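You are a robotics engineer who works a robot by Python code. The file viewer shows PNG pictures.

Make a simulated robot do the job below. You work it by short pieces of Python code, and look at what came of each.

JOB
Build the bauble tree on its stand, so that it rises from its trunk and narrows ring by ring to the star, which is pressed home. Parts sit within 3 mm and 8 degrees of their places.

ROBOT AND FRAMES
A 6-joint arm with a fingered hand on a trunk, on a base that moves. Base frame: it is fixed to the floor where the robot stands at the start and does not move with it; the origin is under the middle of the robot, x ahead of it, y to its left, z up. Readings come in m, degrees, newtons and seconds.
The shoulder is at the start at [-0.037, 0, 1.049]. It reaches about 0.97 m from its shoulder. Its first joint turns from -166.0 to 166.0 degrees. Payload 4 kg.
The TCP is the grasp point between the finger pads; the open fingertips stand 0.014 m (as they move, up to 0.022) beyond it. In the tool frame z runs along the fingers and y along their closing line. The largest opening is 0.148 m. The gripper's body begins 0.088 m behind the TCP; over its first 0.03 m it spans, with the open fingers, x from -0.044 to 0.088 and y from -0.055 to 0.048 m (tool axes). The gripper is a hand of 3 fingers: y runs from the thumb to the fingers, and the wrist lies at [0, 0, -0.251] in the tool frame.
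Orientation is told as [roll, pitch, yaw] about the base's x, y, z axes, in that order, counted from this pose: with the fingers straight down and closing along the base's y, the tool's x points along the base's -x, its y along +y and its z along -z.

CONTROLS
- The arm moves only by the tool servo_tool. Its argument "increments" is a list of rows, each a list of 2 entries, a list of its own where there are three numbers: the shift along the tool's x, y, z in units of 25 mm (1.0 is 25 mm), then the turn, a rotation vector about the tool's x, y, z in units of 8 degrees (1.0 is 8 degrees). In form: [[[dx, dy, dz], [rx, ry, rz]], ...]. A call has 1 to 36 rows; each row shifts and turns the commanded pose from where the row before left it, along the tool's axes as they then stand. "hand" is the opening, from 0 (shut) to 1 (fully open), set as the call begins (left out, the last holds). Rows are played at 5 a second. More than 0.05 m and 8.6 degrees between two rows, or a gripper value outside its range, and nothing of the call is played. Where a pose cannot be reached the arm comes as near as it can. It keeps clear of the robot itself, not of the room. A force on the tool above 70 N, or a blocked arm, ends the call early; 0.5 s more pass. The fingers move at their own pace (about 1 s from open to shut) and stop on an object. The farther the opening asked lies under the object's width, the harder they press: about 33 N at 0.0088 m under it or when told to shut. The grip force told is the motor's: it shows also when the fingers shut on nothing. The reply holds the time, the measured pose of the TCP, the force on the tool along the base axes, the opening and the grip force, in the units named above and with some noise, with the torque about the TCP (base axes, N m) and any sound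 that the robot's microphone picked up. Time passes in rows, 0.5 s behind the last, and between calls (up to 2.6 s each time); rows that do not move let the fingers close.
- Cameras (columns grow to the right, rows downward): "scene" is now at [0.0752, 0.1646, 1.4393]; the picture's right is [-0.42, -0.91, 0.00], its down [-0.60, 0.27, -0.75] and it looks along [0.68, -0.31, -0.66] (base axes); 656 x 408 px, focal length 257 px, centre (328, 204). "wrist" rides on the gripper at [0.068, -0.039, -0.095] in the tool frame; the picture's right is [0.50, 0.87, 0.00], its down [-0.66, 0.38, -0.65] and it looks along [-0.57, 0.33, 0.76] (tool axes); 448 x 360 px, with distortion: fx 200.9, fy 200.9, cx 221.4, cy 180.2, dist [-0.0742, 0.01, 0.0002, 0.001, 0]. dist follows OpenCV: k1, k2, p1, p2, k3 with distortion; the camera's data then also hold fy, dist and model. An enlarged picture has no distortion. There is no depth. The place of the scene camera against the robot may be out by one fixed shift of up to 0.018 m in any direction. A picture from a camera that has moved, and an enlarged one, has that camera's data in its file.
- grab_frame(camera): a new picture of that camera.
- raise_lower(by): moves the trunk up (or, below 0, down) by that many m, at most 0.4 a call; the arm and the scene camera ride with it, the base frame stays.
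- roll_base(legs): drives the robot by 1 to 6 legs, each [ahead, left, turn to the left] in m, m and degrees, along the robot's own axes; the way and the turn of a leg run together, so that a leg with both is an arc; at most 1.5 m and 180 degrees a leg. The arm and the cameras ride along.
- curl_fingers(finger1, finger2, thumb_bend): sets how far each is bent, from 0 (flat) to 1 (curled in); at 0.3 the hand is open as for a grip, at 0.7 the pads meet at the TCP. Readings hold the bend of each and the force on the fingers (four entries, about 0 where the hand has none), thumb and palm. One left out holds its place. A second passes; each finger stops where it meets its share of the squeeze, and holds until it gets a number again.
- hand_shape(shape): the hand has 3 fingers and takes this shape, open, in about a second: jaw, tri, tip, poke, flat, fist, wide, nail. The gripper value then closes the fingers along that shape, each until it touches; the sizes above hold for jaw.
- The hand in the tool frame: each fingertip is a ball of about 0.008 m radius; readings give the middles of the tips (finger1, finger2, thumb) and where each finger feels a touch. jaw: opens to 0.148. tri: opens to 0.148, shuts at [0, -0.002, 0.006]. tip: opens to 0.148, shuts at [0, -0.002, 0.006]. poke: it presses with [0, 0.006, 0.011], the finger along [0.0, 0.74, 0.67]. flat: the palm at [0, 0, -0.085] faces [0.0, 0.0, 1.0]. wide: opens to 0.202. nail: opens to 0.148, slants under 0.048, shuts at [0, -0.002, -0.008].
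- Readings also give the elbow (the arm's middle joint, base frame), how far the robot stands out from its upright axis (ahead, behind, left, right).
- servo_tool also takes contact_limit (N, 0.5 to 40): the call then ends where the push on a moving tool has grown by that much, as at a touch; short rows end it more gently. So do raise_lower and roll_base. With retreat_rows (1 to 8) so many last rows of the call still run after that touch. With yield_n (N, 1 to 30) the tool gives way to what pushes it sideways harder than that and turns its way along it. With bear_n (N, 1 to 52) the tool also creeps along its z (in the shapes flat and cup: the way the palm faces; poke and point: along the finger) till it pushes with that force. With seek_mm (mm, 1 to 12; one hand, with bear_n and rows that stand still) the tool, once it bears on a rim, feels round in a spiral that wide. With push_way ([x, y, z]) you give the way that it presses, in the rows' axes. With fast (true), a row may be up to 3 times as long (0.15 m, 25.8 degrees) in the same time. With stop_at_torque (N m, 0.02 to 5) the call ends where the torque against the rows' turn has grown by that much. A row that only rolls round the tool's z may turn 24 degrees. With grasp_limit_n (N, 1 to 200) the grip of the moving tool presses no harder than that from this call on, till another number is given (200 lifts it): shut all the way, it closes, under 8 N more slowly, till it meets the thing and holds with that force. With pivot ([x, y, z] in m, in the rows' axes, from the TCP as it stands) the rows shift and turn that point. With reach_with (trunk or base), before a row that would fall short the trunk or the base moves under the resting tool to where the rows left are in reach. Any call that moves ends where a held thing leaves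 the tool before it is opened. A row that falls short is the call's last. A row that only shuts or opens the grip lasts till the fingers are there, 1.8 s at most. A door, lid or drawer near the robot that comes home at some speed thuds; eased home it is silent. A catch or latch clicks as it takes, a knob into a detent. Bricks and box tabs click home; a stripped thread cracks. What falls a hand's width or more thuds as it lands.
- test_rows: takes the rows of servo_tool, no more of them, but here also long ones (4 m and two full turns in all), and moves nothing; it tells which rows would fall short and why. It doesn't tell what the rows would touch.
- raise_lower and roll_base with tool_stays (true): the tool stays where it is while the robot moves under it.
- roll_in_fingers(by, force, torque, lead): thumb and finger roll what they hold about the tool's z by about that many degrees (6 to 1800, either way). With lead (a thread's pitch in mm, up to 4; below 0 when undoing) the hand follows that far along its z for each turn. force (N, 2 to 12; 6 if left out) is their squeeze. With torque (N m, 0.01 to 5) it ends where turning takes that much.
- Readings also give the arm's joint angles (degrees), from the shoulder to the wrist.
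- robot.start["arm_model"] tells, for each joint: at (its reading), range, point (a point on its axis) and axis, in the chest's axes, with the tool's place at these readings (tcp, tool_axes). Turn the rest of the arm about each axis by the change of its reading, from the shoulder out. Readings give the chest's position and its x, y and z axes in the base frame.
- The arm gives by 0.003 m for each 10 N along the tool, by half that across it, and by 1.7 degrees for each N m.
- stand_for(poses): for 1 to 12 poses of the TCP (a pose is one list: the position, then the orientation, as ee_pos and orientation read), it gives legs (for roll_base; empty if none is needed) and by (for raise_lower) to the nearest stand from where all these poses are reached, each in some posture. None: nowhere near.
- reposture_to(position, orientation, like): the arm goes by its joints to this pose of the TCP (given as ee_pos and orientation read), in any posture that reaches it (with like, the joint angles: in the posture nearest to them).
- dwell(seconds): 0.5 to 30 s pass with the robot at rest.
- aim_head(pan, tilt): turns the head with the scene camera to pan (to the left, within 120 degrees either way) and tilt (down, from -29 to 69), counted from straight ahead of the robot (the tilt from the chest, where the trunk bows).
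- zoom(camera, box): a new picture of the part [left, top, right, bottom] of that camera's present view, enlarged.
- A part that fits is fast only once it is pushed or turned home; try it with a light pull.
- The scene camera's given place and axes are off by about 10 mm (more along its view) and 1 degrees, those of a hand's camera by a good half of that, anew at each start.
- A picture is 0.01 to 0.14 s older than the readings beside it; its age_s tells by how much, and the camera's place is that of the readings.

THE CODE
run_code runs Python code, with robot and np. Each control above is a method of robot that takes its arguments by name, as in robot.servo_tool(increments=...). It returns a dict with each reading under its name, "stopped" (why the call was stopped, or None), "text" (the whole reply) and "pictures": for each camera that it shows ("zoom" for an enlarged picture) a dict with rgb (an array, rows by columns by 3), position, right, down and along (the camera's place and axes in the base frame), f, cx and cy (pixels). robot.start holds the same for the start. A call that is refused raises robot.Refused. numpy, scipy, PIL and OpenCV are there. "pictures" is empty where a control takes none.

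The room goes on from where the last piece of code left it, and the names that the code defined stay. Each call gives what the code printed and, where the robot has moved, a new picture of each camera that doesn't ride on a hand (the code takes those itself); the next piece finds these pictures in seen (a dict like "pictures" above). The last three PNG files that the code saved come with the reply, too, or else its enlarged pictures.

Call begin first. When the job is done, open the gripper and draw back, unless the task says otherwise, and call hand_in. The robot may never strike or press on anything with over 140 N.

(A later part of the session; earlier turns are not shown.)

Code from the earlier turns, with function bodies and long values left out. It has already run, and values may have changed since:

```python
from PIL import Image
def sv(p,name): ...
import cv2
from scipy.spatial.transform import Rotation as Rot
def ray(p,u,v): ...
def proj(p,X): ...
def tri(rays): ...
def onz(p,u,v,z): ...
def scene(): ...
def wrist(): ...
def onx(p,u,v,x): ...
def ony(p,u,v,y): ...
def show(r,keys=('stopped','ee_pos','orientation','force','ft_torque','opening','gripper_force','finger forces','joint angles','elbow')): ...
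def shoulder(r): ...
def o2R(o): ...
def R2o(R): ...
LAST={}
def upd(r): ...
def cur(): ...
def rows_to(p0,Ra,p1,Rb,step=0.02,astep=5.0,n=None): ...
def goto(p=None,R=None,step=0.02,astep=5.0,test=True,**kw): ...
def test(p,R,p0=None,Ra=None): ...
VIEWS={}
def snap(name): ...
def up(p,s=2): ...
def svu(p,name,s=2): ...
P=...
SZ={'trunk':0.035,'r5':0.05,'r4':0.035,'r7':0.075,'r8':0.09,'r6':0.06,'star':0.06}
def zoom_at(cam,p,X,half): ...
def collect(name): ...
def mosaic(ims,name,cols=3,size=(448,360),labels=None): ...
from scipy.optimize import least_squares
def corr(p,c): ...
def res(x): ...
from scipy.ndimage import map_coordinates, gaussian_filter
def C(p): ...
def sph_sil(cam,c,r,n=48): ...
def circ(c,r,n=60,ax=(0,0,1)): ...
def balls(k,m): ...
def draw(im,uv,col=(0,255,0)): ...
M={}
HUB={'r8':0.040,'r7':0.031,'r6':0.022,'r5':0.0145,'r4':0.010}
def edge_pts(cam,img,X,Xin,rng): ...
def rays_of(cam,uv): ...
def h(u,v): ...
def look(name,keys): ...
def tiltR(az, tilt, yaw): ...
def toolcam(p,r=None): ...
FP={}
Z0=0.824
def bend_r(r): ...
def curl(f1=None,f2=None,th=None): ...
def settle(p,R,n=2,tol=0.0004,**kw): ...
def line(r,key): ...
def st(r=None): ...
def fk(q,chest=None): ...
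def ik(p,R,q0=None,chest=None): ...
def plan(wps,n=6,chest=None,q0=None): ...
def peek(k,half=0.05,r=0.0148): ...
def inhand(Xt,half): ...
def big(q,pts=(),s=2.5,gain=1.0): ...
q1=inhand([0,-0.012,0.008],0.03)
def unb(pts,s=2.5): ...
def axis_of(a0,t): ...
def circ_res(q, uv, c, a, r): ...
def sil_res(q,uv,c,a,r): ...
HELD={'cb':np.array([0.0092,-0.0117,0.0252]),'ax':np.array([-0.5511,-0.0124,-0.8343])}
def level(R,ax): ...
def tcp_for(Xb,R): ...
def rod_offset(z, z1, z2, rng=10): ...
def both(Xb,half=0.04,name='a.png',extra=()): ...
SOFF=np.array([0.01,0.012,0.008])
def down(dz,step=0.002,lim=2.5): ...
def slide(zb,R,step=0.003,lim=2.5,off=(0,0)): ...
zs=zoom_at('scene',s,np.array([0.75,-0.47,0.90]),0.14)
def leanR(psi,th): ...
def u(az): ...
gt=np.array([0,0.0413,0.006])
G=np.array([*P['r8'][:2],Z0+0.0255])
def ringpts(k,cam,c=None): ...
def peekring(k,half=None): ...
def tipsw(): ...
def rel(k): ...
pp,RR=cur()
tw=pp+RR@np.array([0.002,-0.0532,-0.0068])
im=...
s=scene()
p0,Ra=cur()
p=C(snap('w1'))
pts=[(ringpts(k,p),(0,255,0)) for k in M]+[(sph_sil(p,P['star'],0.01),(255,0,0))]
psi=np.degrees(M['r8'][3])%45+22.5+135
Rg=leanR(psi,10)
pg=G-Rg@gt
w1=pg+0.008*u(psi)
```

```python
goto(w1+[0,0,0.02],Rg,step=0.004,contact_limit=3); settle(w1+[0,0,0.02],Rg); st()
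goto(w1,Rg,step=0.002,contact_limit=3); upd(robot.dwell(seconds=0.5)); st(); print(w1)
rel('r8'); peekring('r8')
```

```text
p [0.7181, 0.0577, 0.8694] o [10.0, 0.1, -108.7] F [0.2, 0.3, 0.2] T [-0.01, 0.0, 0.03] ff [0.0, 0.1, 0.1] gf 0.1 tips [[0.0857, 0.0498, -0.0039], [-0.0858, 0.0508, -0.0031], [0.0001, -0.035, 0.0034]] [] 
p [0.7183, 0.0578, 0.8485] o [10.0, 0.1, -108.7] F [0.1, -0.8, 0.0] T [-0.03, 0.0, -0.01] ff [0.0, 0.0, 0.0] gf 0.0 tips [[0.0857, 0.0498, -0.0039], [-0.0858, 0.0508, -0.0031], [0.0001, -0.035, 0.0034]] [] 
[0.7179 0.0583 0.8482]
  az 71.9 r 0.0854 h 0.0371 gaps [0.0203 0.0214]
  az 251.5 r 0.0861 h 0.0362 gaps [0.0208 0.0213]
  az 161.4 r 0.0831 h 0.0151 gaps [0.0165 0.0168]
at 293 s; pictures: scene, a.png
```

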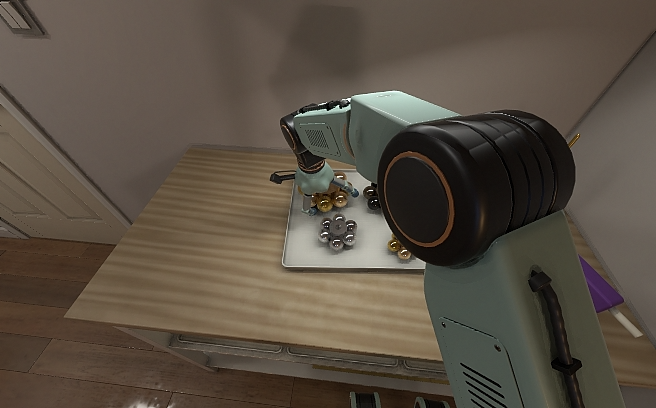

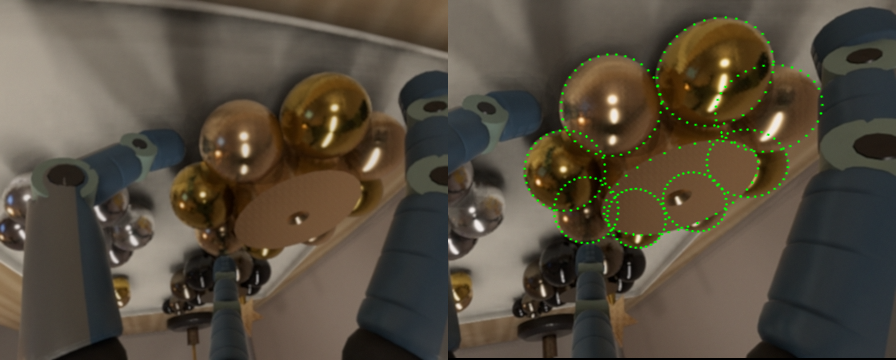

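```python
goto(pg+0.004*u(psi)-[0,0,0.0015],step=0.002,contact_limit=3)
curl(bend_r(0.090),bend_r(0.090)); st(); rel('r8')
goto(pg+0.001*u(psi)-[0,0,0.0015],step=0.002,contact_limit=3)
curl(bend_r(0.085),bend_r(0.085)); st(); rel('r8')
```

```text
p [0.7206, 0.0579, 0.8457] o [10.0, 0.1, -108.7] F [0.3, 0.0, -0.3] T [0.03, -0.03, 0.0] ff [0.0, 0.0, 0.0] gf 0.2 tips [[0.0781, 0.0453, 0.0014], [-0.0786, 0.0449, 0.0029], [0.0, -0.0346, 0.003]] [] 
  az 72.9 r 0.0787 h 0.0283 gaps [0.0117 0.0147]
  az 249.6 r 0.0781 h 0.0265 gaps [0.011  0.0139]
  az 160.9 r 0.0806 h 0.0127 gaps [0.015  0.0155]
p [0.725, 0.0557, 0.8475] o [10.1, 0.1, -108.7] F [0.1, -0.7, -1.1] T [0.02, -0.02, 0.01] ff [0.1, 0.0, 0.0] gf 0.1 tips [[0.0746, 0.0424, 0.0037], [-0.0755, 0.0433, 0.0048], [-0.0008, -0.0352, 0.005]] [] 
  az 71.2 r 0.0745 h 0.0274 gaps [0.01 0.01]
  az 252.3 r 0.0756 h 0.0262 gaps [0.0096 0.0116]
  az 161.9 r 0.0760 h 0.0124 gaps [0.0112 0.0126]
at 297 s; pictures: scene
```

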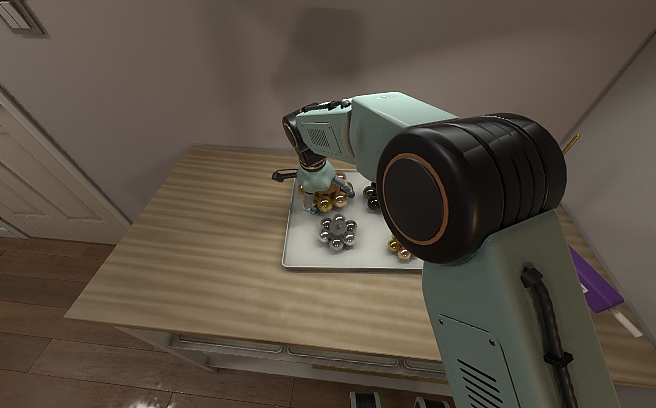

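```python
for rr in (0.082,0.079,0.076):
    curl(bend_r(rr),bend_r(rr)); st()
    if min(LAST['finger forces'][:2])>3: break
rel('r8'); peekring('r8')
```

```text
p [0.7258, 0.0569, 0.8484] o [10.2, 0.2, -108.7] F [0.3, 0.7, 1.4] T [0.0, -0.05, 0.05] ff [4.0, 2.5, 0.1] gf 2.8 tips [[0.0701, 0.0411, 0.0058], [-0.0718, 0.0399, 0.0061], [0.0006, -0.0368, 0.0053]] ['touch: [[0.0659, 0.0405, 0.0046], [-0.0672, 0.0383, 0.0031], -]'] 
p [0.7257, 0.0563, 0.8494] o [10.1, 0.0, -108.9] F [-1.2, -0.3, 5.6] T [0.0, -0.16, 0.08] ff [5.1, 4.7, 0.0] gf 4.9 tips [[0.0698, 0.0409, 0.0064], [-0.0707, 0.0387, 0.0071], [0.0006, -0.0368, 0.0053]] ['touch: [[0.0658, 0.0397, 0.0053], [-0.0665, 0.0346, 0.0036], -]'] 
  az 71.4 r 0.0704 h 0.0263 gaps [0.0069 0.0073]
  az 249.2 r 0.0702 h 0.0252 gaps [0.0049 0.0088]
  az 160.2 r 0.0770 h 0.0137 gaps [0.0115 0.0132]
at 299 s; pictures: scene, a.png
```

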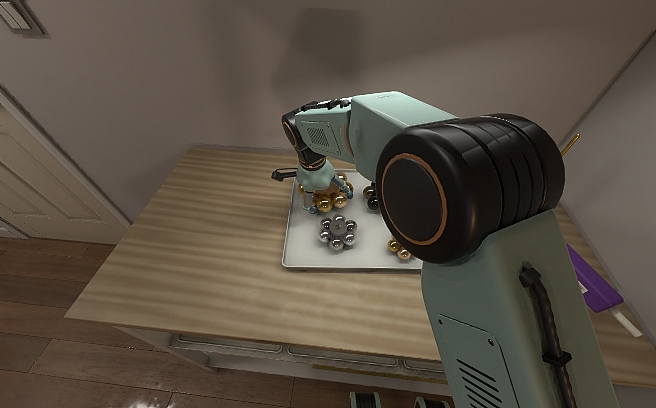

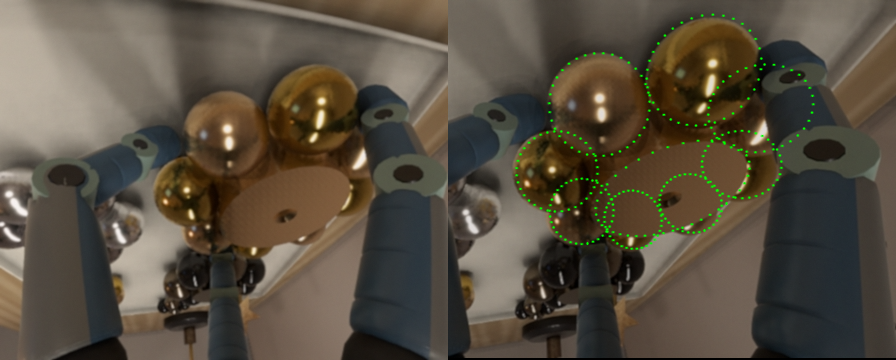

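```python
for rr in (0.032,0.029,0.026,0.023):
    curl(th=bend_r(rr)); st()
    if not line(LAST,'touch')[0].endswith('-]'): break
p0,Ra=cur(); goto(p0+[0,0,0.002],step=0.001); st()
curl(bend_r(0.076),bend_r(0.076)); st()
goto(p0+[0,0,0.008],step=0.001); upd(robot.dwell(seconds=2)); st(); peekring('r8')
```

```text
p [0.7267, 0.0555, 0.8474] o [10.0, 0.0, -109.0] F [1.9, -0.2, 3.2] T [-0.08, -0.08, 0.04] ff [2.3, 2.9, 0.0] gf 3.2 tips [[0.0713, 0.0415, 0.0067], [-0.0717, 0.0378, 0.0062], [-0.0004, -0.0318, 0.006]] ['touch: [[0.0666, 0.0383, 0.0034], [-0.0669, 0.0336, 0.0025], [-0.0061, -0.0259, 0.0036]]'] 
p [0.7252, 0.0565, 0.849] o [9.8, 0.0, -109.1] F [-0.6, -0.8, -1.2] T [0.01, 0.05, -0.03] ff [2.5, 1.8, 0.0] gf 2.5 tips [[0.0699, 0.042, 0.0046], [-0.0722, 0.0459, 0.003], [-0.0002, -0.0304, 0.0051]] ['touch: [[0.0667, 0.0404, 0.0036], [-0.0673, 0.0442, 0.0039], [0.0048, -0.0251, 0.0048]]'] 
p [0.7253, 0.0564, 0.849] o [9.8, 0.0, -109.1] F [-0.3, -1.3, -0.9] T [0.03, 0.02, 0.03] ff [7.0, 5.9, 0.1] gf 9.4 tips [[0.0691, 0.0412, 0.0034], [-0.0706, 0.0389, 0.004], [0.0001, -0.0271, 0.0037]] ['touch: [[0.0665, 0.0392, 0.0038], [-0.0669, 0.0375, 0.0034], [0.0, -0.0239, 0.0024]]'] 
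p [0.7273, 0.0539, 0.8552] o [9.8, 0.0, -109.1] F [0.5, 0.6, -0.3] T [-0.02, 0.01, -0.01] ff [8.9, 5.3, 0.0] gf 11.1 tips [[0.0699, 0.0393, 0.0052], [-0.07, 0.0395, 0.0039], [-0.0001, -0.0283, 0.0029]] ['touch: [[0.0663, 0.0369, 0.0037], [-0.0661, 0.0382, 0.0038], [0.0017, -0.0255, 0.0028]]']
at 306 s; pictures: scene, a.png
```

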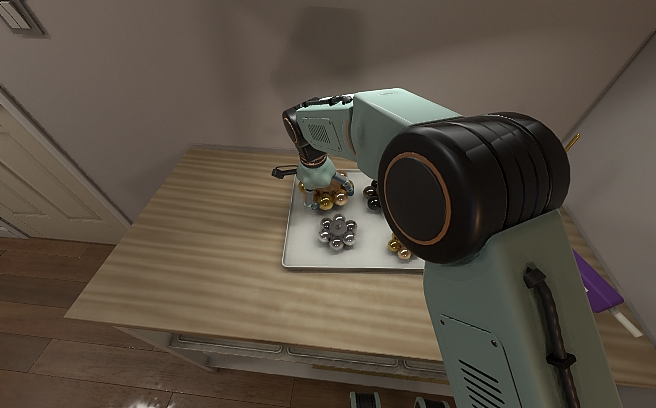

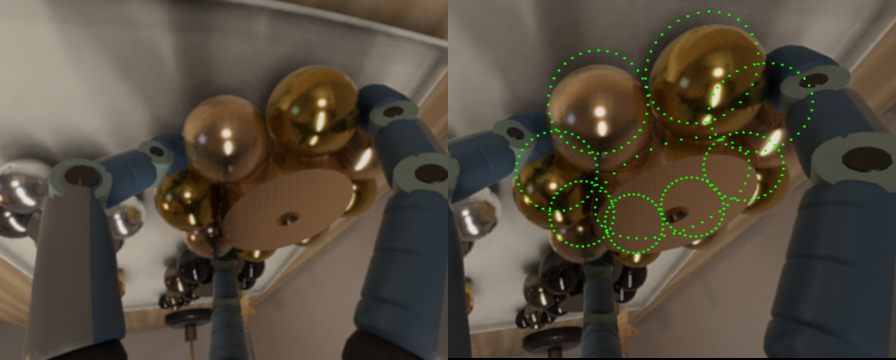

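```python
def st(r=None):
    r=r or LAST; ff=r['finger forces']
    print('p',r['ee_pos'],'o',r['orientation'],'F',r['force'],'T',r['ft_torque'],'ff',[ff[0],ff[1],ff[4],ff[5]],'gf',r['gripper_force'],'tips',r['fingertips'],line(r,'touch'),r['stopped'] or '')
    for l in r['text'].split('\n'):
        if any(w in l.lower() for w in ('sound','click','thud','heard','reach','micro')): print('  >>',l)
qs=[FP[b][0] for b in FP]+[q1]
print(np.array([q['position'] for q in qs]).std(0),np.array([q['along'] for q in qs]).std(0))
TC_pos=np.mean([q['position'] for q in qs],0); TC_R=Rot.from_matrix([np.stack([q['right'],q['down'],q['along']],1) for q in qs]).mean().as_matrix()
print(TC_pos,TC_R)
def TCam(p):
    q=dict(p); q['position']=TC_pos; q['right'],q['down'],q['along']=TC_R.T; return q
def zoom_tool(Xt,half):
    return TCam(zoom_at('wrist',TCam(VIEWS['v1']),Xt,half))
HH={k:P[k][2]-Z0 for k in M}
def ring_local(k):
    n=int(k[1]); t=np.arange(n)*2*np.pi/n
    return np.stack([M[k][1]*np.cos(t),M[k][1]*np.sin(t),np.full(n,HH[k]-(P[k][2]-M[k][2]))],1)
def fit_ring(k,cams,c,Rr,rngs=(12,8,5,3,2),flat=False):
    # c: centre of the ring's underside, Rr: its rotation (bauble 0 along x), in the cameras' frame
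    L=ring_local(k); rs=M[k][0]; imgs=[gaussian_filter(np.sqrt(q['rgb'].astype(float)*255),(0.8,0.8,0)) for q in cams]
    for rng in rngs:
        B=c+L@Rr.T; ax=Rr[:,2]; top=c+ax*HH[k]; ds=[];dc=[];used=[]
        for q,img in zip(cams,imgs):
            o=q['position']; U=[]
            def blue(e):
                e=np.clip(np.round(e).astype(int),0,[img.shape[1]-1,img.shape[0]-1])
                m=((img[...,2]>img[...,0]+3)|(img[...,1]>img[...,0]+1))&(img.sum(2)>200)
                m=cv2.dilate(cv2.morphologyEx(m.astype(np.uint8),cv2.MORPH_OPEN,np.ones((7,7),np.uint8)),np.ones((9,9),np.uint8))
                return m[e[:,1],e[:,0]]>0
            for i,b in enumerate(B):
                X=sph_sil(q,b,rs,72); D=X-o; T=np.linalg.norm(D,axis=1); D/=T[:,None]; vis=np.ones(len(X),bool)
                for j,b2 in enumerate(B):
                    if j!=i: vis&=np.linalg.norm(np.cross(b2-o,D),axis=1)>rs*1.05
                for hh in np.linspace(0,HH[k],6):
                    cc=c+ax*hh; Q=o+D*(((cc-o)@ax)/(D@ax))[:,None]; vis&=np.linalg.norm(Q-cc,axis=1)>HUB[k]+0.001
                e,ok=edge_pts(q,img,X,b[None],rng); ok&=vis&~blue(e)
                if ok.any(): ds.append((o,rays_of(q,e[ok]),i)); U.append(e[ok])
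            for r in (HUB[k],0.0075):
                X=circ(top,r,90 if r>0.01 else 36,ax); e,ok=edge_pts(q,img,X,top[None],min(rng,5) if r<0.01 else rng); ok&=~blue(e)
                if ok.any(): dc.append((o,rays_of(q,e[ok]),r)); U.append(e[ok])
            used.append(np.concatenate(U))
        def f(x):
            c2=c+x[:3]; R2=Rot.from_rotvec(x[3:6]).as_matrix()@Rr; B=c2+L@R2.T; ax=R2[:,2]; top=c2+ax*HH[k]
            out=[(np.linalg.norm(np.cross(B[i]-o,D),axis=1)-rs)*1000 for o,D,i in ds]
            for o,D,r in dc:
                Q=o+D*(((top-o)@ax)/(D@ax))[:,None]; out.append((np.linalg.norm(Q-top,axis=1)-r)*700)
            out.append(x[3:6]*3)
            if flat: out.append(np.array([ax[0]*3000,ax[1]*3000,(c2[2]-Z0)*10000]).repeat(30)/10)
            return np.concatenate(out)
        s=least_squares(f,np.zeros(6),loss='cauchy',f_scale=0.15*rng,x_scale=[1e-3]*3+[0.02]*3)
        c=c+s.x[:3]; Rr=Rot.from_rotvec(s.x[3:6]).as_matrix()@Rr
    ims=[]
    for q,U in zip(cams,used):
        B=c+L@Rr.T; X=np.concatenate([sph_sil(q,b,rs,36) for b in B]+[circ(c+Rr[:,2]*HH[k],r,36,Rr[:,2]) for r in (HUB[k],0.0075)])
        im=big(q,[(X,(0,255,0))],s=2,gain=1.4); draw(im,(U+0.5)*2-0.5,(255,0,0)); ims.append(im)
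    return c,Rr,float(np.median(abs(s.fun))),ims
def held_ring(k,half=None):
    q=zoom_tool(HELD['cb']+HELD['Rr'][:,2]*HH[k]*0.5,half or SZ[k]*0.85)
    c,Rr,e,ims=fit_ring(k,[q],HELD['cb'],HELD['Rr'])
    print('in hand',c,'ax',Rr[:,2],'err %.2f'%e,'moved mm',((c-HELD['cb'])*1000).round(1),'deg',np.degrees(Rot.from_matrix(Rr@HELD['Rr'].T).as_rotvec()).round(1))
    HELD.update(cb=c,Rr=Rr,ax=Rr[:,2]); return ims[0]
def init_held(k,pp,RR):
    HELD.clear(); HELD.update(cb=RR.T@(np.array([*P[k][:2],Z0])-pp),Rr=RR.T@Rot.from_euler('z',M[k][3]).as_matrix()); HELD['ax']=HELD['Rr'][:,2]
init_held('r8',p0,Ra)
i1=held_ring('r8'); upd(robot.dwell(seconds=15)); st(); i2=held_ring('r8')
mosaic([i1,i2],'a.png',cols=2,size=(896,720))
```

```text
[0.0002 0.     0.0005] [0.0005 0.001  0.    ]
[ 0.0636 -0.0407 -0.0917] [[ 0.4914 -0.6665 -0.5606]
 [ 0.8708  0.3673  0.3267]
 [-0.0119 -0.6487  0.7609]]
in hand [-0.0001  0.0344  0.0279] ax [ 0.0084  0.1724 -0.985 ] err 0.13 moved mm [-0.1 -1.4 -2.1] deg [-0.1 -0.5  0. ]
p [0.7273, 0.0539, 0.8552] o [9.8, 0.0, -109.1] F [0.3, -0.9, -0.8] T [0.0, 0.03, 0.02] ff [9.0, 5.3, 8.0, 0.1] gf 11.6 tips [[0.0699, 0.0393, 0.0052], [-0.07, 0.0395, 0.0039], [-0.0001, -0.0283, 0.0029]] ['touch: [[0.0665, 0.0368, 0.0037], [-0.0661, 0.0374, 0.0033], [0.0017, -0.025, 0.0031]]'] 
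in hand [-0.0001  0.0344  0.028 ] ax [ 0.0084  0.1728 -0.9849] err 0.13 moved mm [-0.  0.  0.] deg [ 0.  0. -0.]
at 321 s; pictures: scene, a.png
```

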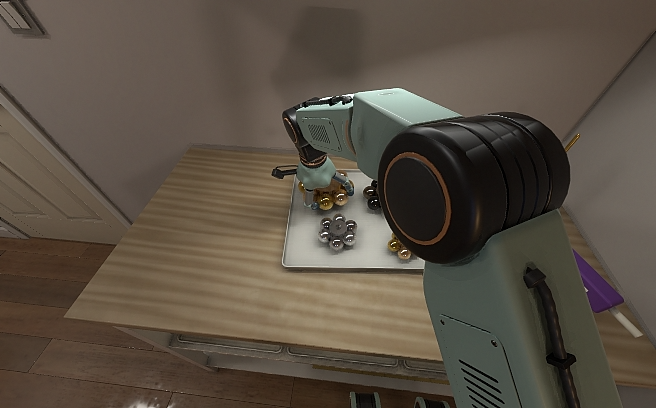

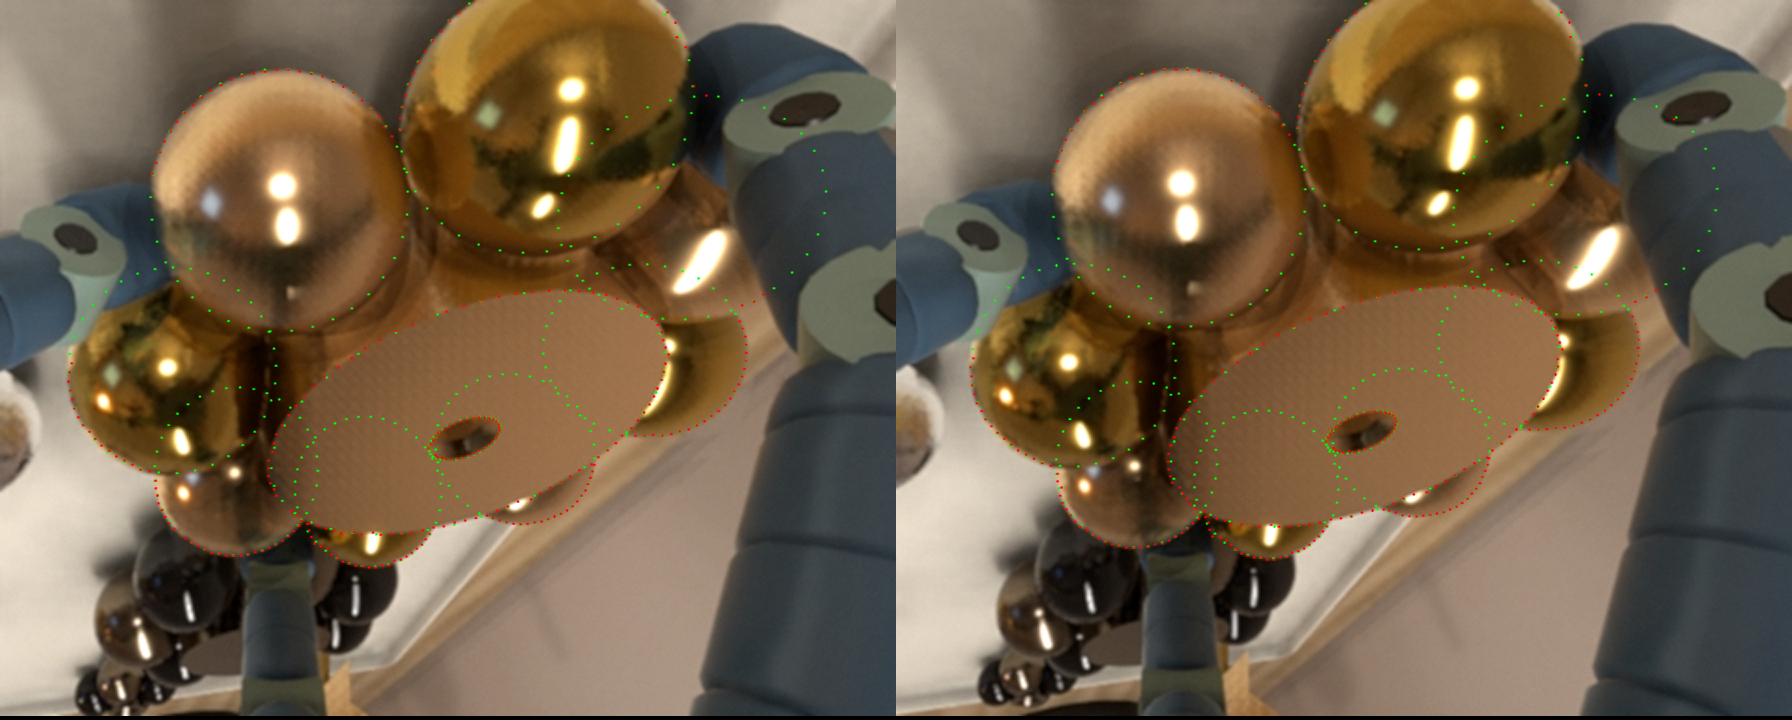

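```python
Rp=level(leanR(160,10),HELD['ax'])
stg=tcp_for(P['rodt']+0.11*u(160)+[0,0,0.004],Rp)
plan([([0.72,0.05,0.98],cur()[1]),([0.60,-0.22,1.06],Rp),(stg,Rp),(tcp_for(P['rodt']+[0,0,0.004],Rp),Rp)])
goto([0.72,0.05,0.98],step=0.01); goto([0.60,-0.22,1.06],Rp,step=0.015); goto(stg,Rp,step=0.012); settle(stg,Rp); st(); print(LAST['joint angles'],LAST['elbow'])
i1=held_ring('r8')
p=C(wrist()); im=big(p,[([P['rodt']-[0,0,d] for d in np.arange(0,0.2,0.01)],(0,255,0))],s=2)
mosaic([i1,im],'a.png',cols=2,size=(896,720))
robot.aim_head(pan=-38,tilt=20)
```

```text
[0.72 0.05 0.98] q [-31.  28.  63. -14.  73.  52.] err 0.0 min|q5| 59  elbow [ 0.382 -0.113  1.258] wrist [0.68  0.064 1.227]
[ 0.6  -0.22  1.06] q [-2. -6. 99. -4. 66. 23.] err 0.0 min|q5| 65  elbow [ 0.215 -0.22   1.357] wrist [ 0.559 -0.207  1.307]
[ 0.607 -0.428  1.093] q [ 30.   2.  85.   8.  73. -10.] err 0.0 min|q5| 67  elbow [ 0.262 -0.246  1.343] wrist [ 0.566 -0.415  1.34 ]
[ 0.71  -0.466  1.093] q [28. 22. 55.  7. 83. -7.] err 0.0 min|q5| 74  elbow [ 0.362 -0.301  1.283] wrist [ 0.669 -0.453  1.34 ]
p [0.6066, -0.4291, 1.0949] o [10.0, 0.6, -110.0] F [-0.3, -0.1, 0.3] T [0.0, 0.0, -0.01] ff [9.2, 5.0, 8.0, 0.1] gf 11.0 tips [[0.0699, 0.0393, 0.0052], [-0.07, 0.0395, 0.0039], [-0.0001, -0.0283, 0.0029]] ['touch: [[0.0659, 0.0364, 0.004], [-0.0655, 0.0375, 0.0033], [0.002, -0.0254, 0.0028]]'] 
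[30.0, 2.2, 0.0, 84.6, 8.3, 73.5, -10.5] [0.2633, -0.2443, 1.3433]
in hand [0.0001 0.0342 0.0281] ax [ 0.003   0.1786 -0.9839] err 0.12 moved mm [ 0.3 -0.2  0.1] deg [ 0.3  0.3 -0.1]
at 337 s; pictures: scene, a.png
```

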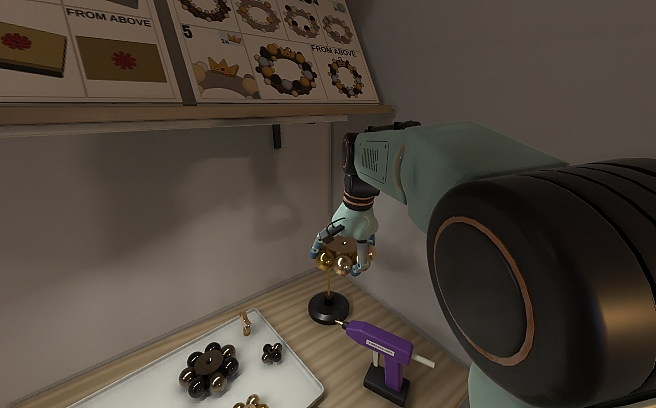

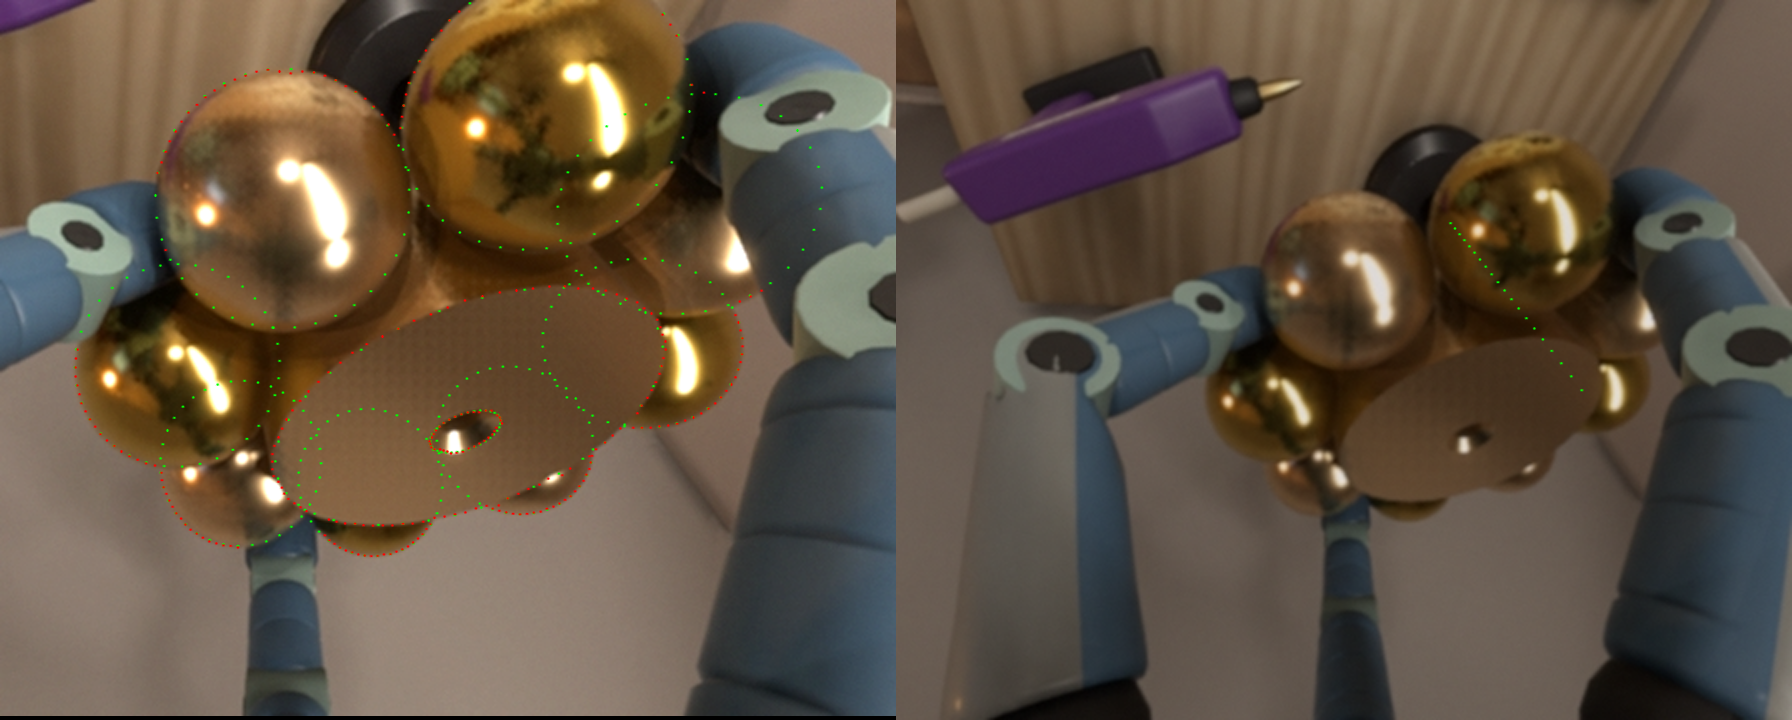

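```python
ZS_old=zs
robot.aim_head(pan=-38,tilt=25); s=scene(); zs=zoom_at('scene',s,np.array([0.75,-0.47,0.90]),0.14)
print(ZS_old['position'],zs['position'],ZS_old['along'],zs['along'],ZS_old['cx'],zs['cx'],ZS_old['cy'],zs['cy'],ZS_old['f'],zs['f'])
mosaic([ZS_old['rgb'],zs['rgb']],'a.png',cols=2,size=(656,408))
```

```text
[ 0.2599 -0.0844  1.4119] [ 0.2596 -0.0846  1.4117] [ 0.7164 -0.5559 -0.4215] [ 0.714  -0.5577 -0.4233] 323.6 323.6 -88.5 -88.5 1137.8 1137.8
at 338 s; pictures: scene, a.png
```

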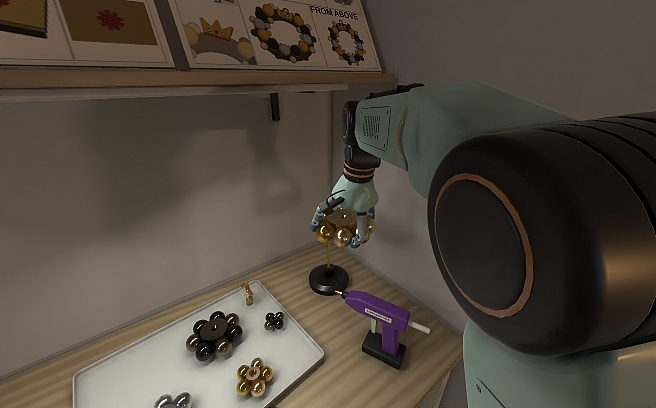

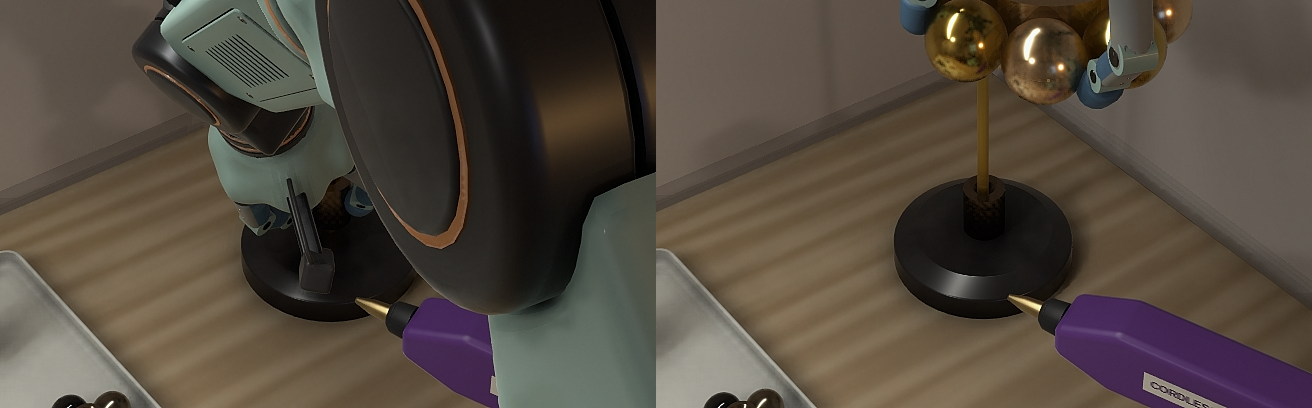

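```python
Rp=level(leanR(160,10),HELD['ax'])
robot.aim_head(pan=-42,tilt=15)
ims=[]
def headroom():
    pp,RR=cur(); Wc=pp-0.251*RR[:,2]; s=scene(); print('wrist',Wc,'elbow',LAST['elbow'],'chest',LAST['chest position'])
    return zoom_at('scene',s,Wc+SOFF+[0,0,0.02],0.055)['rgb']*1.6
for d in (0.05,0.02):
    w=tcp_for(P['rodt']+d*u(160)+[0,0,0.006],Rp); goto(w,Rp,step=0.004,contact_limit=3); upd(robot.dwell(seconds=0.5)); st(); ims.append(np.clip(headroom(),0,255))
mosaic(ims,'a.png',cols=2,size=(656,408))
```

```text
p [0.6626, -0.4486, 1.0931] o [10.1, -0.1, -110.0] F [-0.2, 0.4, -0.7] T [-0.03, 0.0, 0.03] ff [9.4, 4.9, 8.0, 0.0] gf 11.2 tips [[0.0699, 0.0393, 0.0052], [-0.07, 0.0395, 0.0039], [-0.0001, -0.0283, 0.0029]] ['touch: [[0.0659, 0.0361, 0.0039], [-0.0662, 0.0383, 0.004], [0.0021, -0.0243, 0.0035]]'] 
wrist [ 0.6214 -0.4331  1.3402] elbow [0.3123, -0.2734, 1.319] chest [0.1132, -0.2197, 0.9936]
p [0.6926, -0.4591, 1.0944] o [10.6, 0.3, -109.9] F [-0.4, 0.6, -0.4] T [0.06, 0.02, -0.02] ff [9.3, 5.0, 8.0, 0.1] gf 11.4 tips [[0.0686, 0.0384, 0.0054], [-0.07, 0.0395, 0.0039], [-0.0001, -0.0283, 0.0029]] ['touch: [[0.0657, 0.0359, 0.0037], [-0.0658, 0.0379, 0.0033], [0.0018, -0.0257, 0.0034]]'] 
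wrist [ 0.6487 -0.4446  1.3411] elbow [0.3412, -0.29, 1.3] chest [0.1132, -0.2197, 0.9936]
at 346 s; pictures: scene, a.png
```

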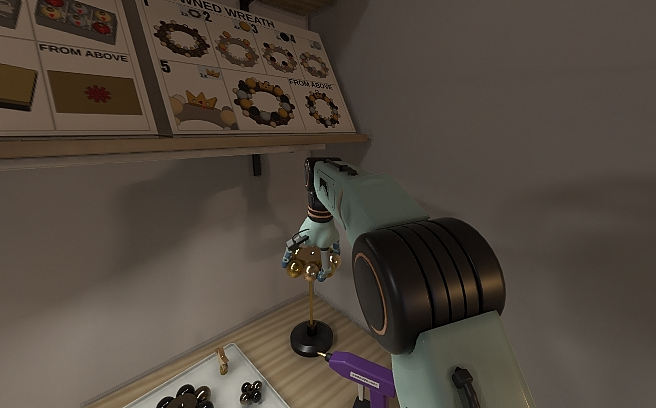

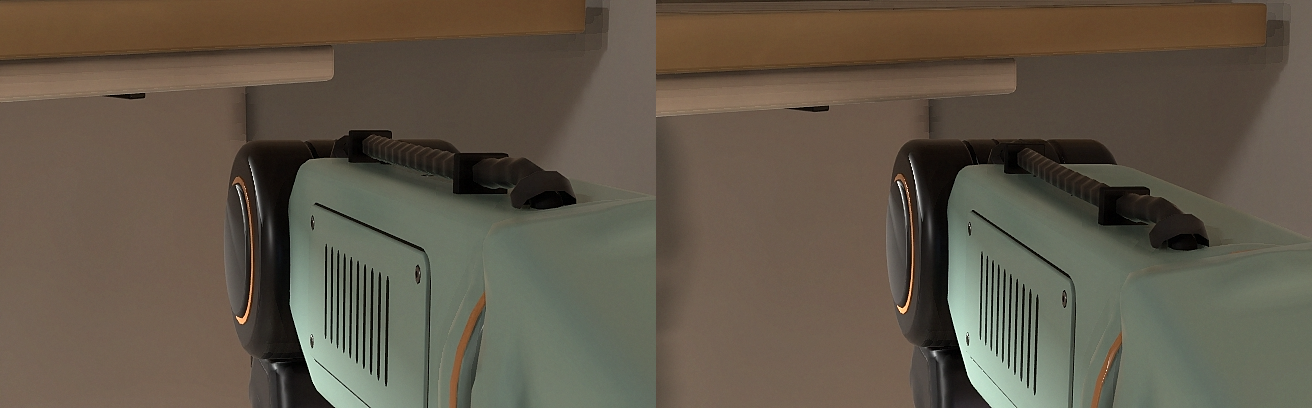

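```python
w=tcp_for(P['rodt']+[0,0,0.006],Rp); goto(w,Rp,step=0.003,contact_limit=3); settle(w,Rp,n=2,tol=0.0008); st()
pp,RR=cur(); print((pp+RR@HELD['cb']-P['rodt'])*1000)
h1=np.clip(headroom(),0,255)
for zb in (1.066,1.058,1.048):
    if slide(zb,Rp,step=0.001,lim=2.5): break
i1=held_ring('r8'); mosaic([h1,cv2.resize(i1,(508,406))],'a.png',cols=2,size=(656,408))
```

```text
p [0.7119, -0.4649, 1.0946] o [10.4, -0.1, -110.0] F [0.1, -0.2, -0.8] T [0.05, 0.02, 0.02] ff [9.3, 5.0, 7.9, 0.0] gf 11.0 tips [[0.0686, 0.0384, 0.0054], [-0.07, 0.0395, 0.0039], [-0.0001, -0.0283, 0.0029]] ['touch: [[0.0659, 0.0361, 0.0044], [-0.0653, 0.0377, 0.0034], [0.0021, -0.0252, 0.0032]]'] 
[1.4288 0.9991 5.8768]
wrist [ 0.6695 -0.449   1.3415] elbow [0.3593, -0.2964, 1.2862] chest [0.1132, -0.2197, 0.9936]
rel [-0.3  0.7 -0.5] z 1.0667 ax [-0.     0.005] F [-0.7, 0.1, -0.6] T [0.03, -0.02, 0.0] ff [9.2, 5.0, 0.0]
STOP stopped in row 8: the force on the tool changed by as much as was aske
rel [-1.4 -0.9 -7.2] z 1.0601 ax [ 0.004 -0.004] F [-2.0, 0.1, -1.8] T [0.0, 0.09, 0.05] ff [9.6, 4.9, 0.0]
in hand [0.0004 0.0332 0.0283] ax [ 0.0022  0.1882 -0.9821] err 0.13 moved mm [ 0.3 -1.   0.3] deg [ 0.6  0.1 -0.1]
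at 355 s; pictures: scene, a.png
```

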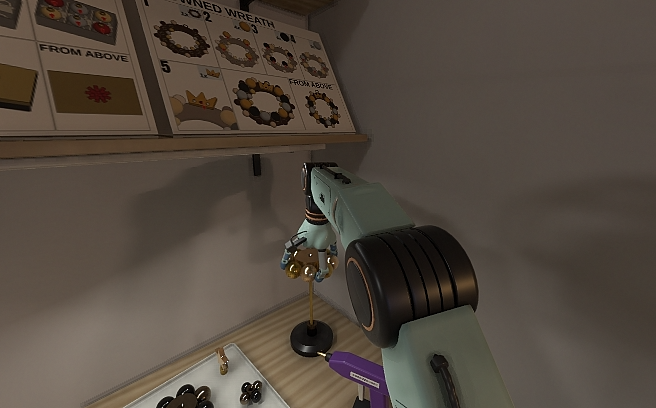

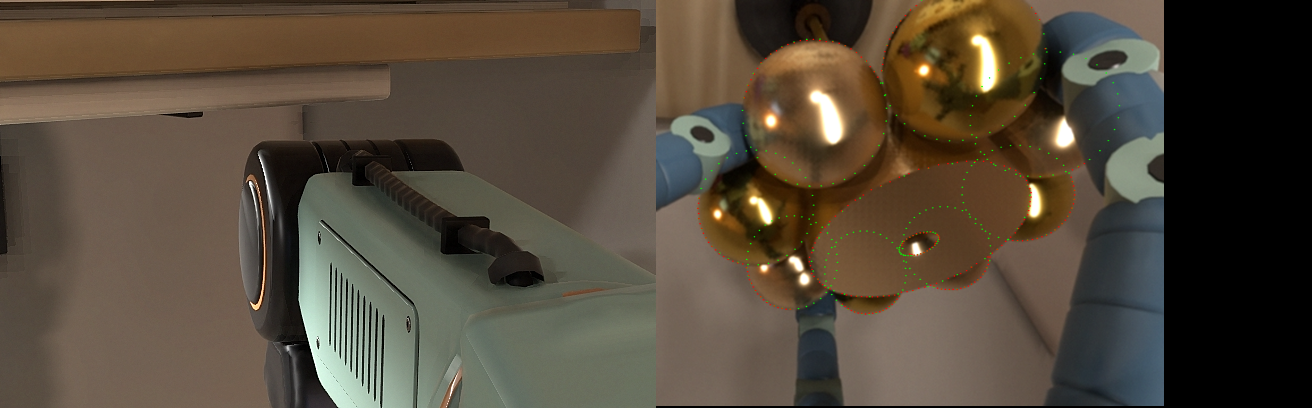

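```python
def meanF(t=2.0):
    r=upd(robot.dwell(seconds=t)); return np.array(r['force']),np.array(r['ft_torque'])
print(meanF(),meanF())
OFF=np.array([-0.003,-0.0005])
def slide2(zb,R,step=0.002,lim=4):
    global OFF
    s=slide(zb,R,step=step,lim=lim,off=OFF); F=np.array(LAST['force'])
    pp,RR=cur(); e=(pp+RR@HELD['cb']-P['rodt'])[:2]
    if np.hypot(*F[:2])>1.4:
        OFF=0.5*OFF+0.5*(e+F[:2]*0.0006); print('   OFF',OFF*1000)
    return s
Rp=level(leanR(160,10),HELD['ax'])
for zb in (1.057,1.048,1.035):
    if slide2(zb,Rp,step=0.001) and LAST['force'][2]>2: break
```

```text
(array([-2.1,  2. , -1.7]), array([0.06, 0.03, 0.01])) (array([-1.4,  1.6, -0.6]), array([0.04, 0.1 , 0.05]))
rel [ -2.   -0.1 -10. ] z 1.0573 ax [ 0.006 -0.002] F [-0.5, 1.0, -0.7] T [0.04, 0.02, 0.03] ff [9.9, 5.2, 0.0]
rel [ -2.2  -0.4 -17.4] z 1.0499 ax [ 0.006 -0.002] F [0.4, 1.0, 0.1] T [0.08, 0.01, 0.01] ff [10.4, 5.2, 0.0]
rel [ -2.7  -1.3 -33.4] z 1.0339 ax [ 0.005 -0.005] F [0.2, 0.2, -0.3] T [0.01, -0.03, 0.02] ff [10.8, 5.3, 0.0]
at 368 s; pictures: scene
```

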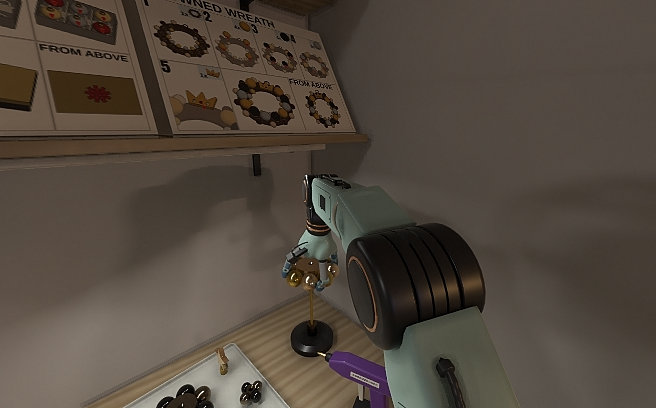

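```python
OFF=np.array([-0.0027,0.0003])
for zb in (1.015,0.995,0.975):
    if slide2(zb,Rp) and LAST['force'][2]>2: break
i1=held_ring('r8'); p=wrist(); q=TCam(p); pc=C(p)
im=big(q,[([HELD['cb']+HELD['ax']*d for d in np.arange(0.045,0.12,0.005)],(0,255,0))],s=2)
draw(im,proj(pc,[P['rodt']-[0,0,d] for d in np.arange(0,0.05,0.005)])*2+0.5,(255,0,0))
mosaic([i1,im],'a.png',cols=2,size=(896,720))
```

```text
rel [ -2.8  -1.  -53. ] z 1.0143 ax [-0.002  0.001] F [0.4, -0.6, -0.3] T [0.04, 0.02, -0.03] ff [10.1, 5.4, 0.0]
rel [ -2.8   2.  -72.1] z 0.9951 ax [-0.004  0.006] F [1.6, -1.9, 0.2] T [0.0, -0.03, -0.03] ff [10.2, 5.8, 0.0]
   OFF [-2.2668  0.5893]
rel [ -2.9   0.2 -91.3] z 0.9759 ax [-0.001  0.001] F [0.5, -0.6, -1.5] T [0.05, 0.03, -0.02] ff [9.9, 5.1, 0.0]
in hand [0.0002 0.0333 0.0285] ax [ 0.0015  0.1996 -0.9799] err 0.14 moved mm [-0.3  0.1  0.1] deg [ 0.7 -0.   0.3]
at 377 s; pictures: scene, a.png
```

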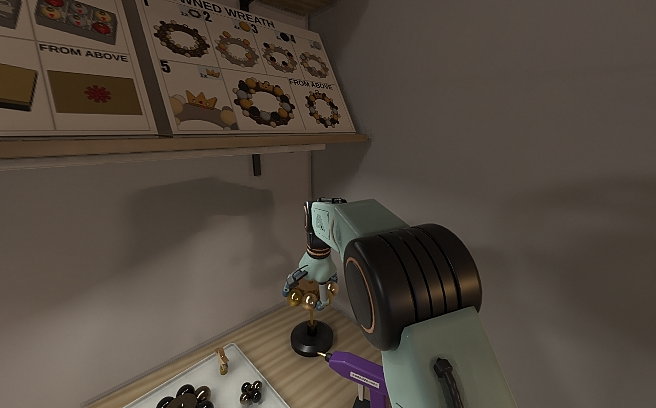

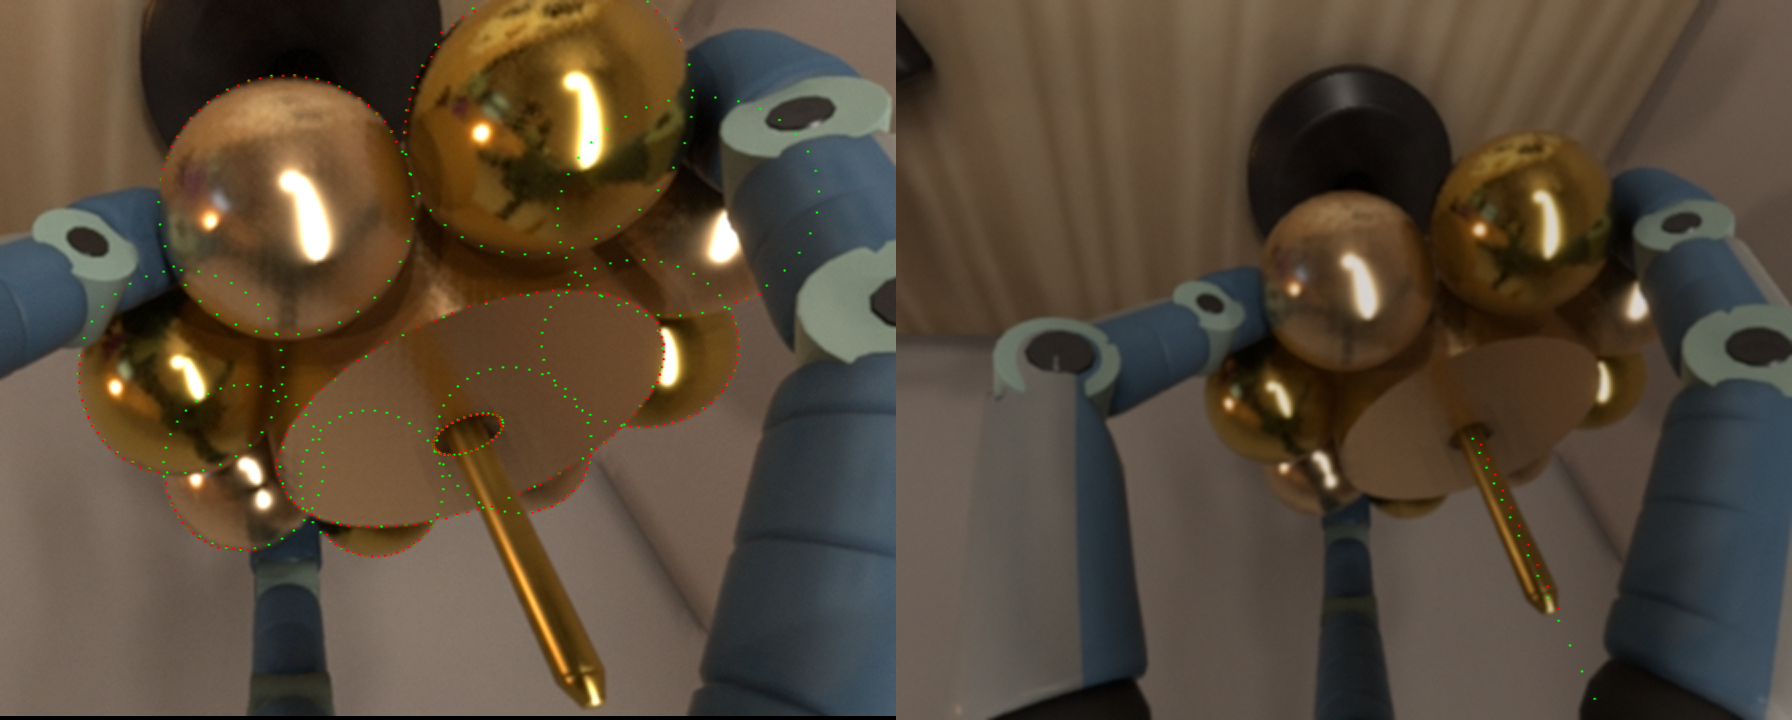

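```python
Rp=level(leanR(160,10),HELD['ax']); OFF=np.array([-0.0024,0.0001])
for zb in (0.96,0.945,0.93,0.91,0.89):
    if slide2(zb,Rp) and LAST['force'][2]>2: break
st()
s=scene(); zs=zoom_at('scene',s,np.array([0.72,-0.45,0.95]),0.16)
mosaic([wrist()['rgb'],zs['rgb']],'a.png',cols=2,size=(656,408))
```

```text
rel [  -1.5    0.7 -108.3] z 0.9590 ax [ 0.005 -0.008] F [0.3, 1.2, -0.7] T [0.01, 0.02, -0.02] ff [10.0, 5.0, 0.1]
rel [  -2.1   -0.7 -123.6] z 0.9437 ax [ 0.005 -0.008] F [-0.2, -0.3, -1.9] T [0.01, 0.02, 0.01] ff [10.1, 4.9, 0.0]
rel [  -3.6   -0.1 -136.2] z 0.9310 ax [-0.    -0.002] F [1.5, 0.4, -1.7] T [0.02, 0.07, -0.03] ff [10.1, 5.1, 0.0]
   OFF [-2.573   0.0987]
rel [  -1.4   -0.7 -156.7] z 0.9105 ax [-0.    -0.002] F [-0.4, -0.6, -0.6] T [0.0, 0.01, -0.04] ff [9.8, 4.9, 0.0]
rel [  -2.9   -1.  -177.4] z 0.8899 ax [0.    0.005] F [1.3, -0.1, -1.0] T [0.01, -0.02, 0.03] ff [10.6, 4.9, 0.0]
p [0.7079, -0.467, 0.9111] o [11.6, -0.2, -110.1] F [1.3, -0.1, -1.0] T [0.01, -0.02, 0.03] ff [10.6, 4.9, 8.1, 0.1] gf 11.0 tips [[0.0703, 0.0391, 0.0053], [-0.0705, 0.0412, 0.0038], [0.0003, -0.0279, 0.0041]] ['touch: [[0.0657, 0.0361, 0.0058], [-0.0664, 0.0386, 0.0044], [0.0021, -0.0251, 0.0029]]']
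at 391 s; pictures: scene, a.png
```

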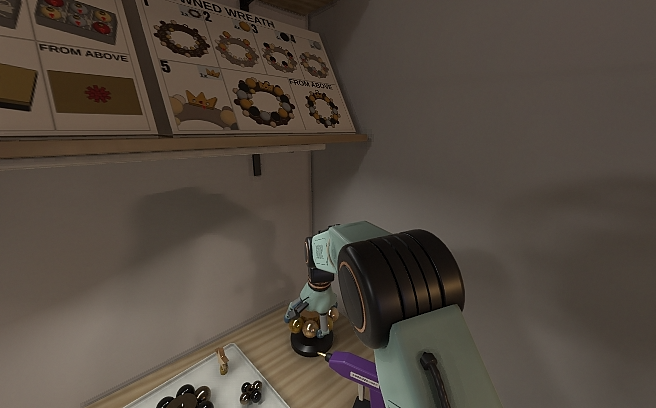

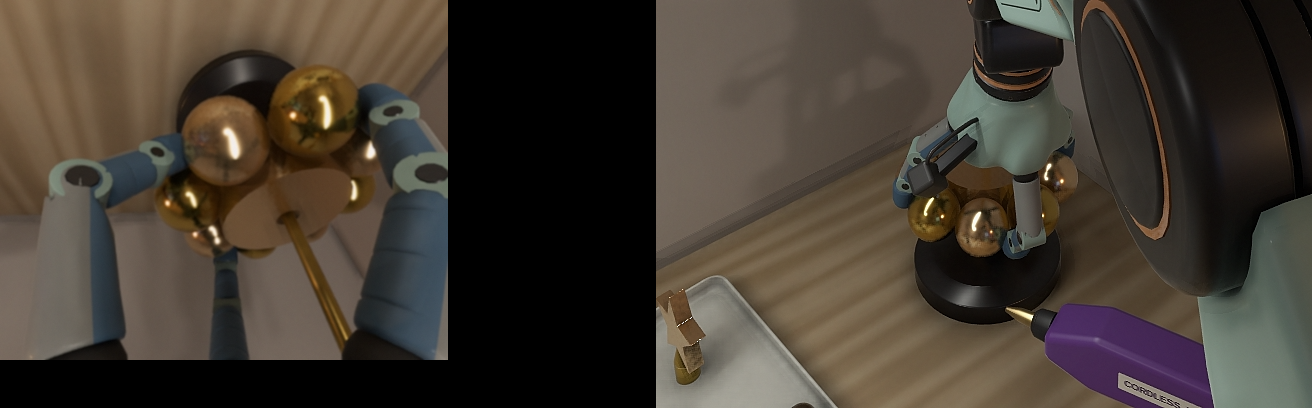

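```python
OFF=np.array([-0.002,-0.0003])
slide(0.872,Rp,step=0.001,lim=4,off=OFF); st()
pp,RR=cur(); print('seat',pp+RR@HELD['cb'])
```

```text
STOP stopped in row 12: the force on the tool changed by as much as was ask
rel [  -2.7   -1.3 -186.4] z 0.8809 ax [-0.002  0.004] F [0.1, -0.3, 0.7] T [0.0, -0.06, 0.01] ff [10.3, 5.1, 0.1]
p [0.7081, -0.4672, 0.902] o [11.7, -0.1, -110.2] F [0.1, -0.3, 0.7] T [0.0, -0.06, 0.01] ff [10.3, 5.1, 8.2, 0.0] gf 11.5 tips [[0.0694, 0.0391, 0.0043], [-0.07, 0.04, 0.0036], [0.0003, -0.0279, 0.0041]] ['touch: [[0.0658, 0.036, 0.0054], [-0.0662, 0.0388, 0.005], [0.0031, -0.0252, 0.0029]]'] 
seat [ 0.7442 -0.4803  0.8809]
at 395 s; pictures: scene
```

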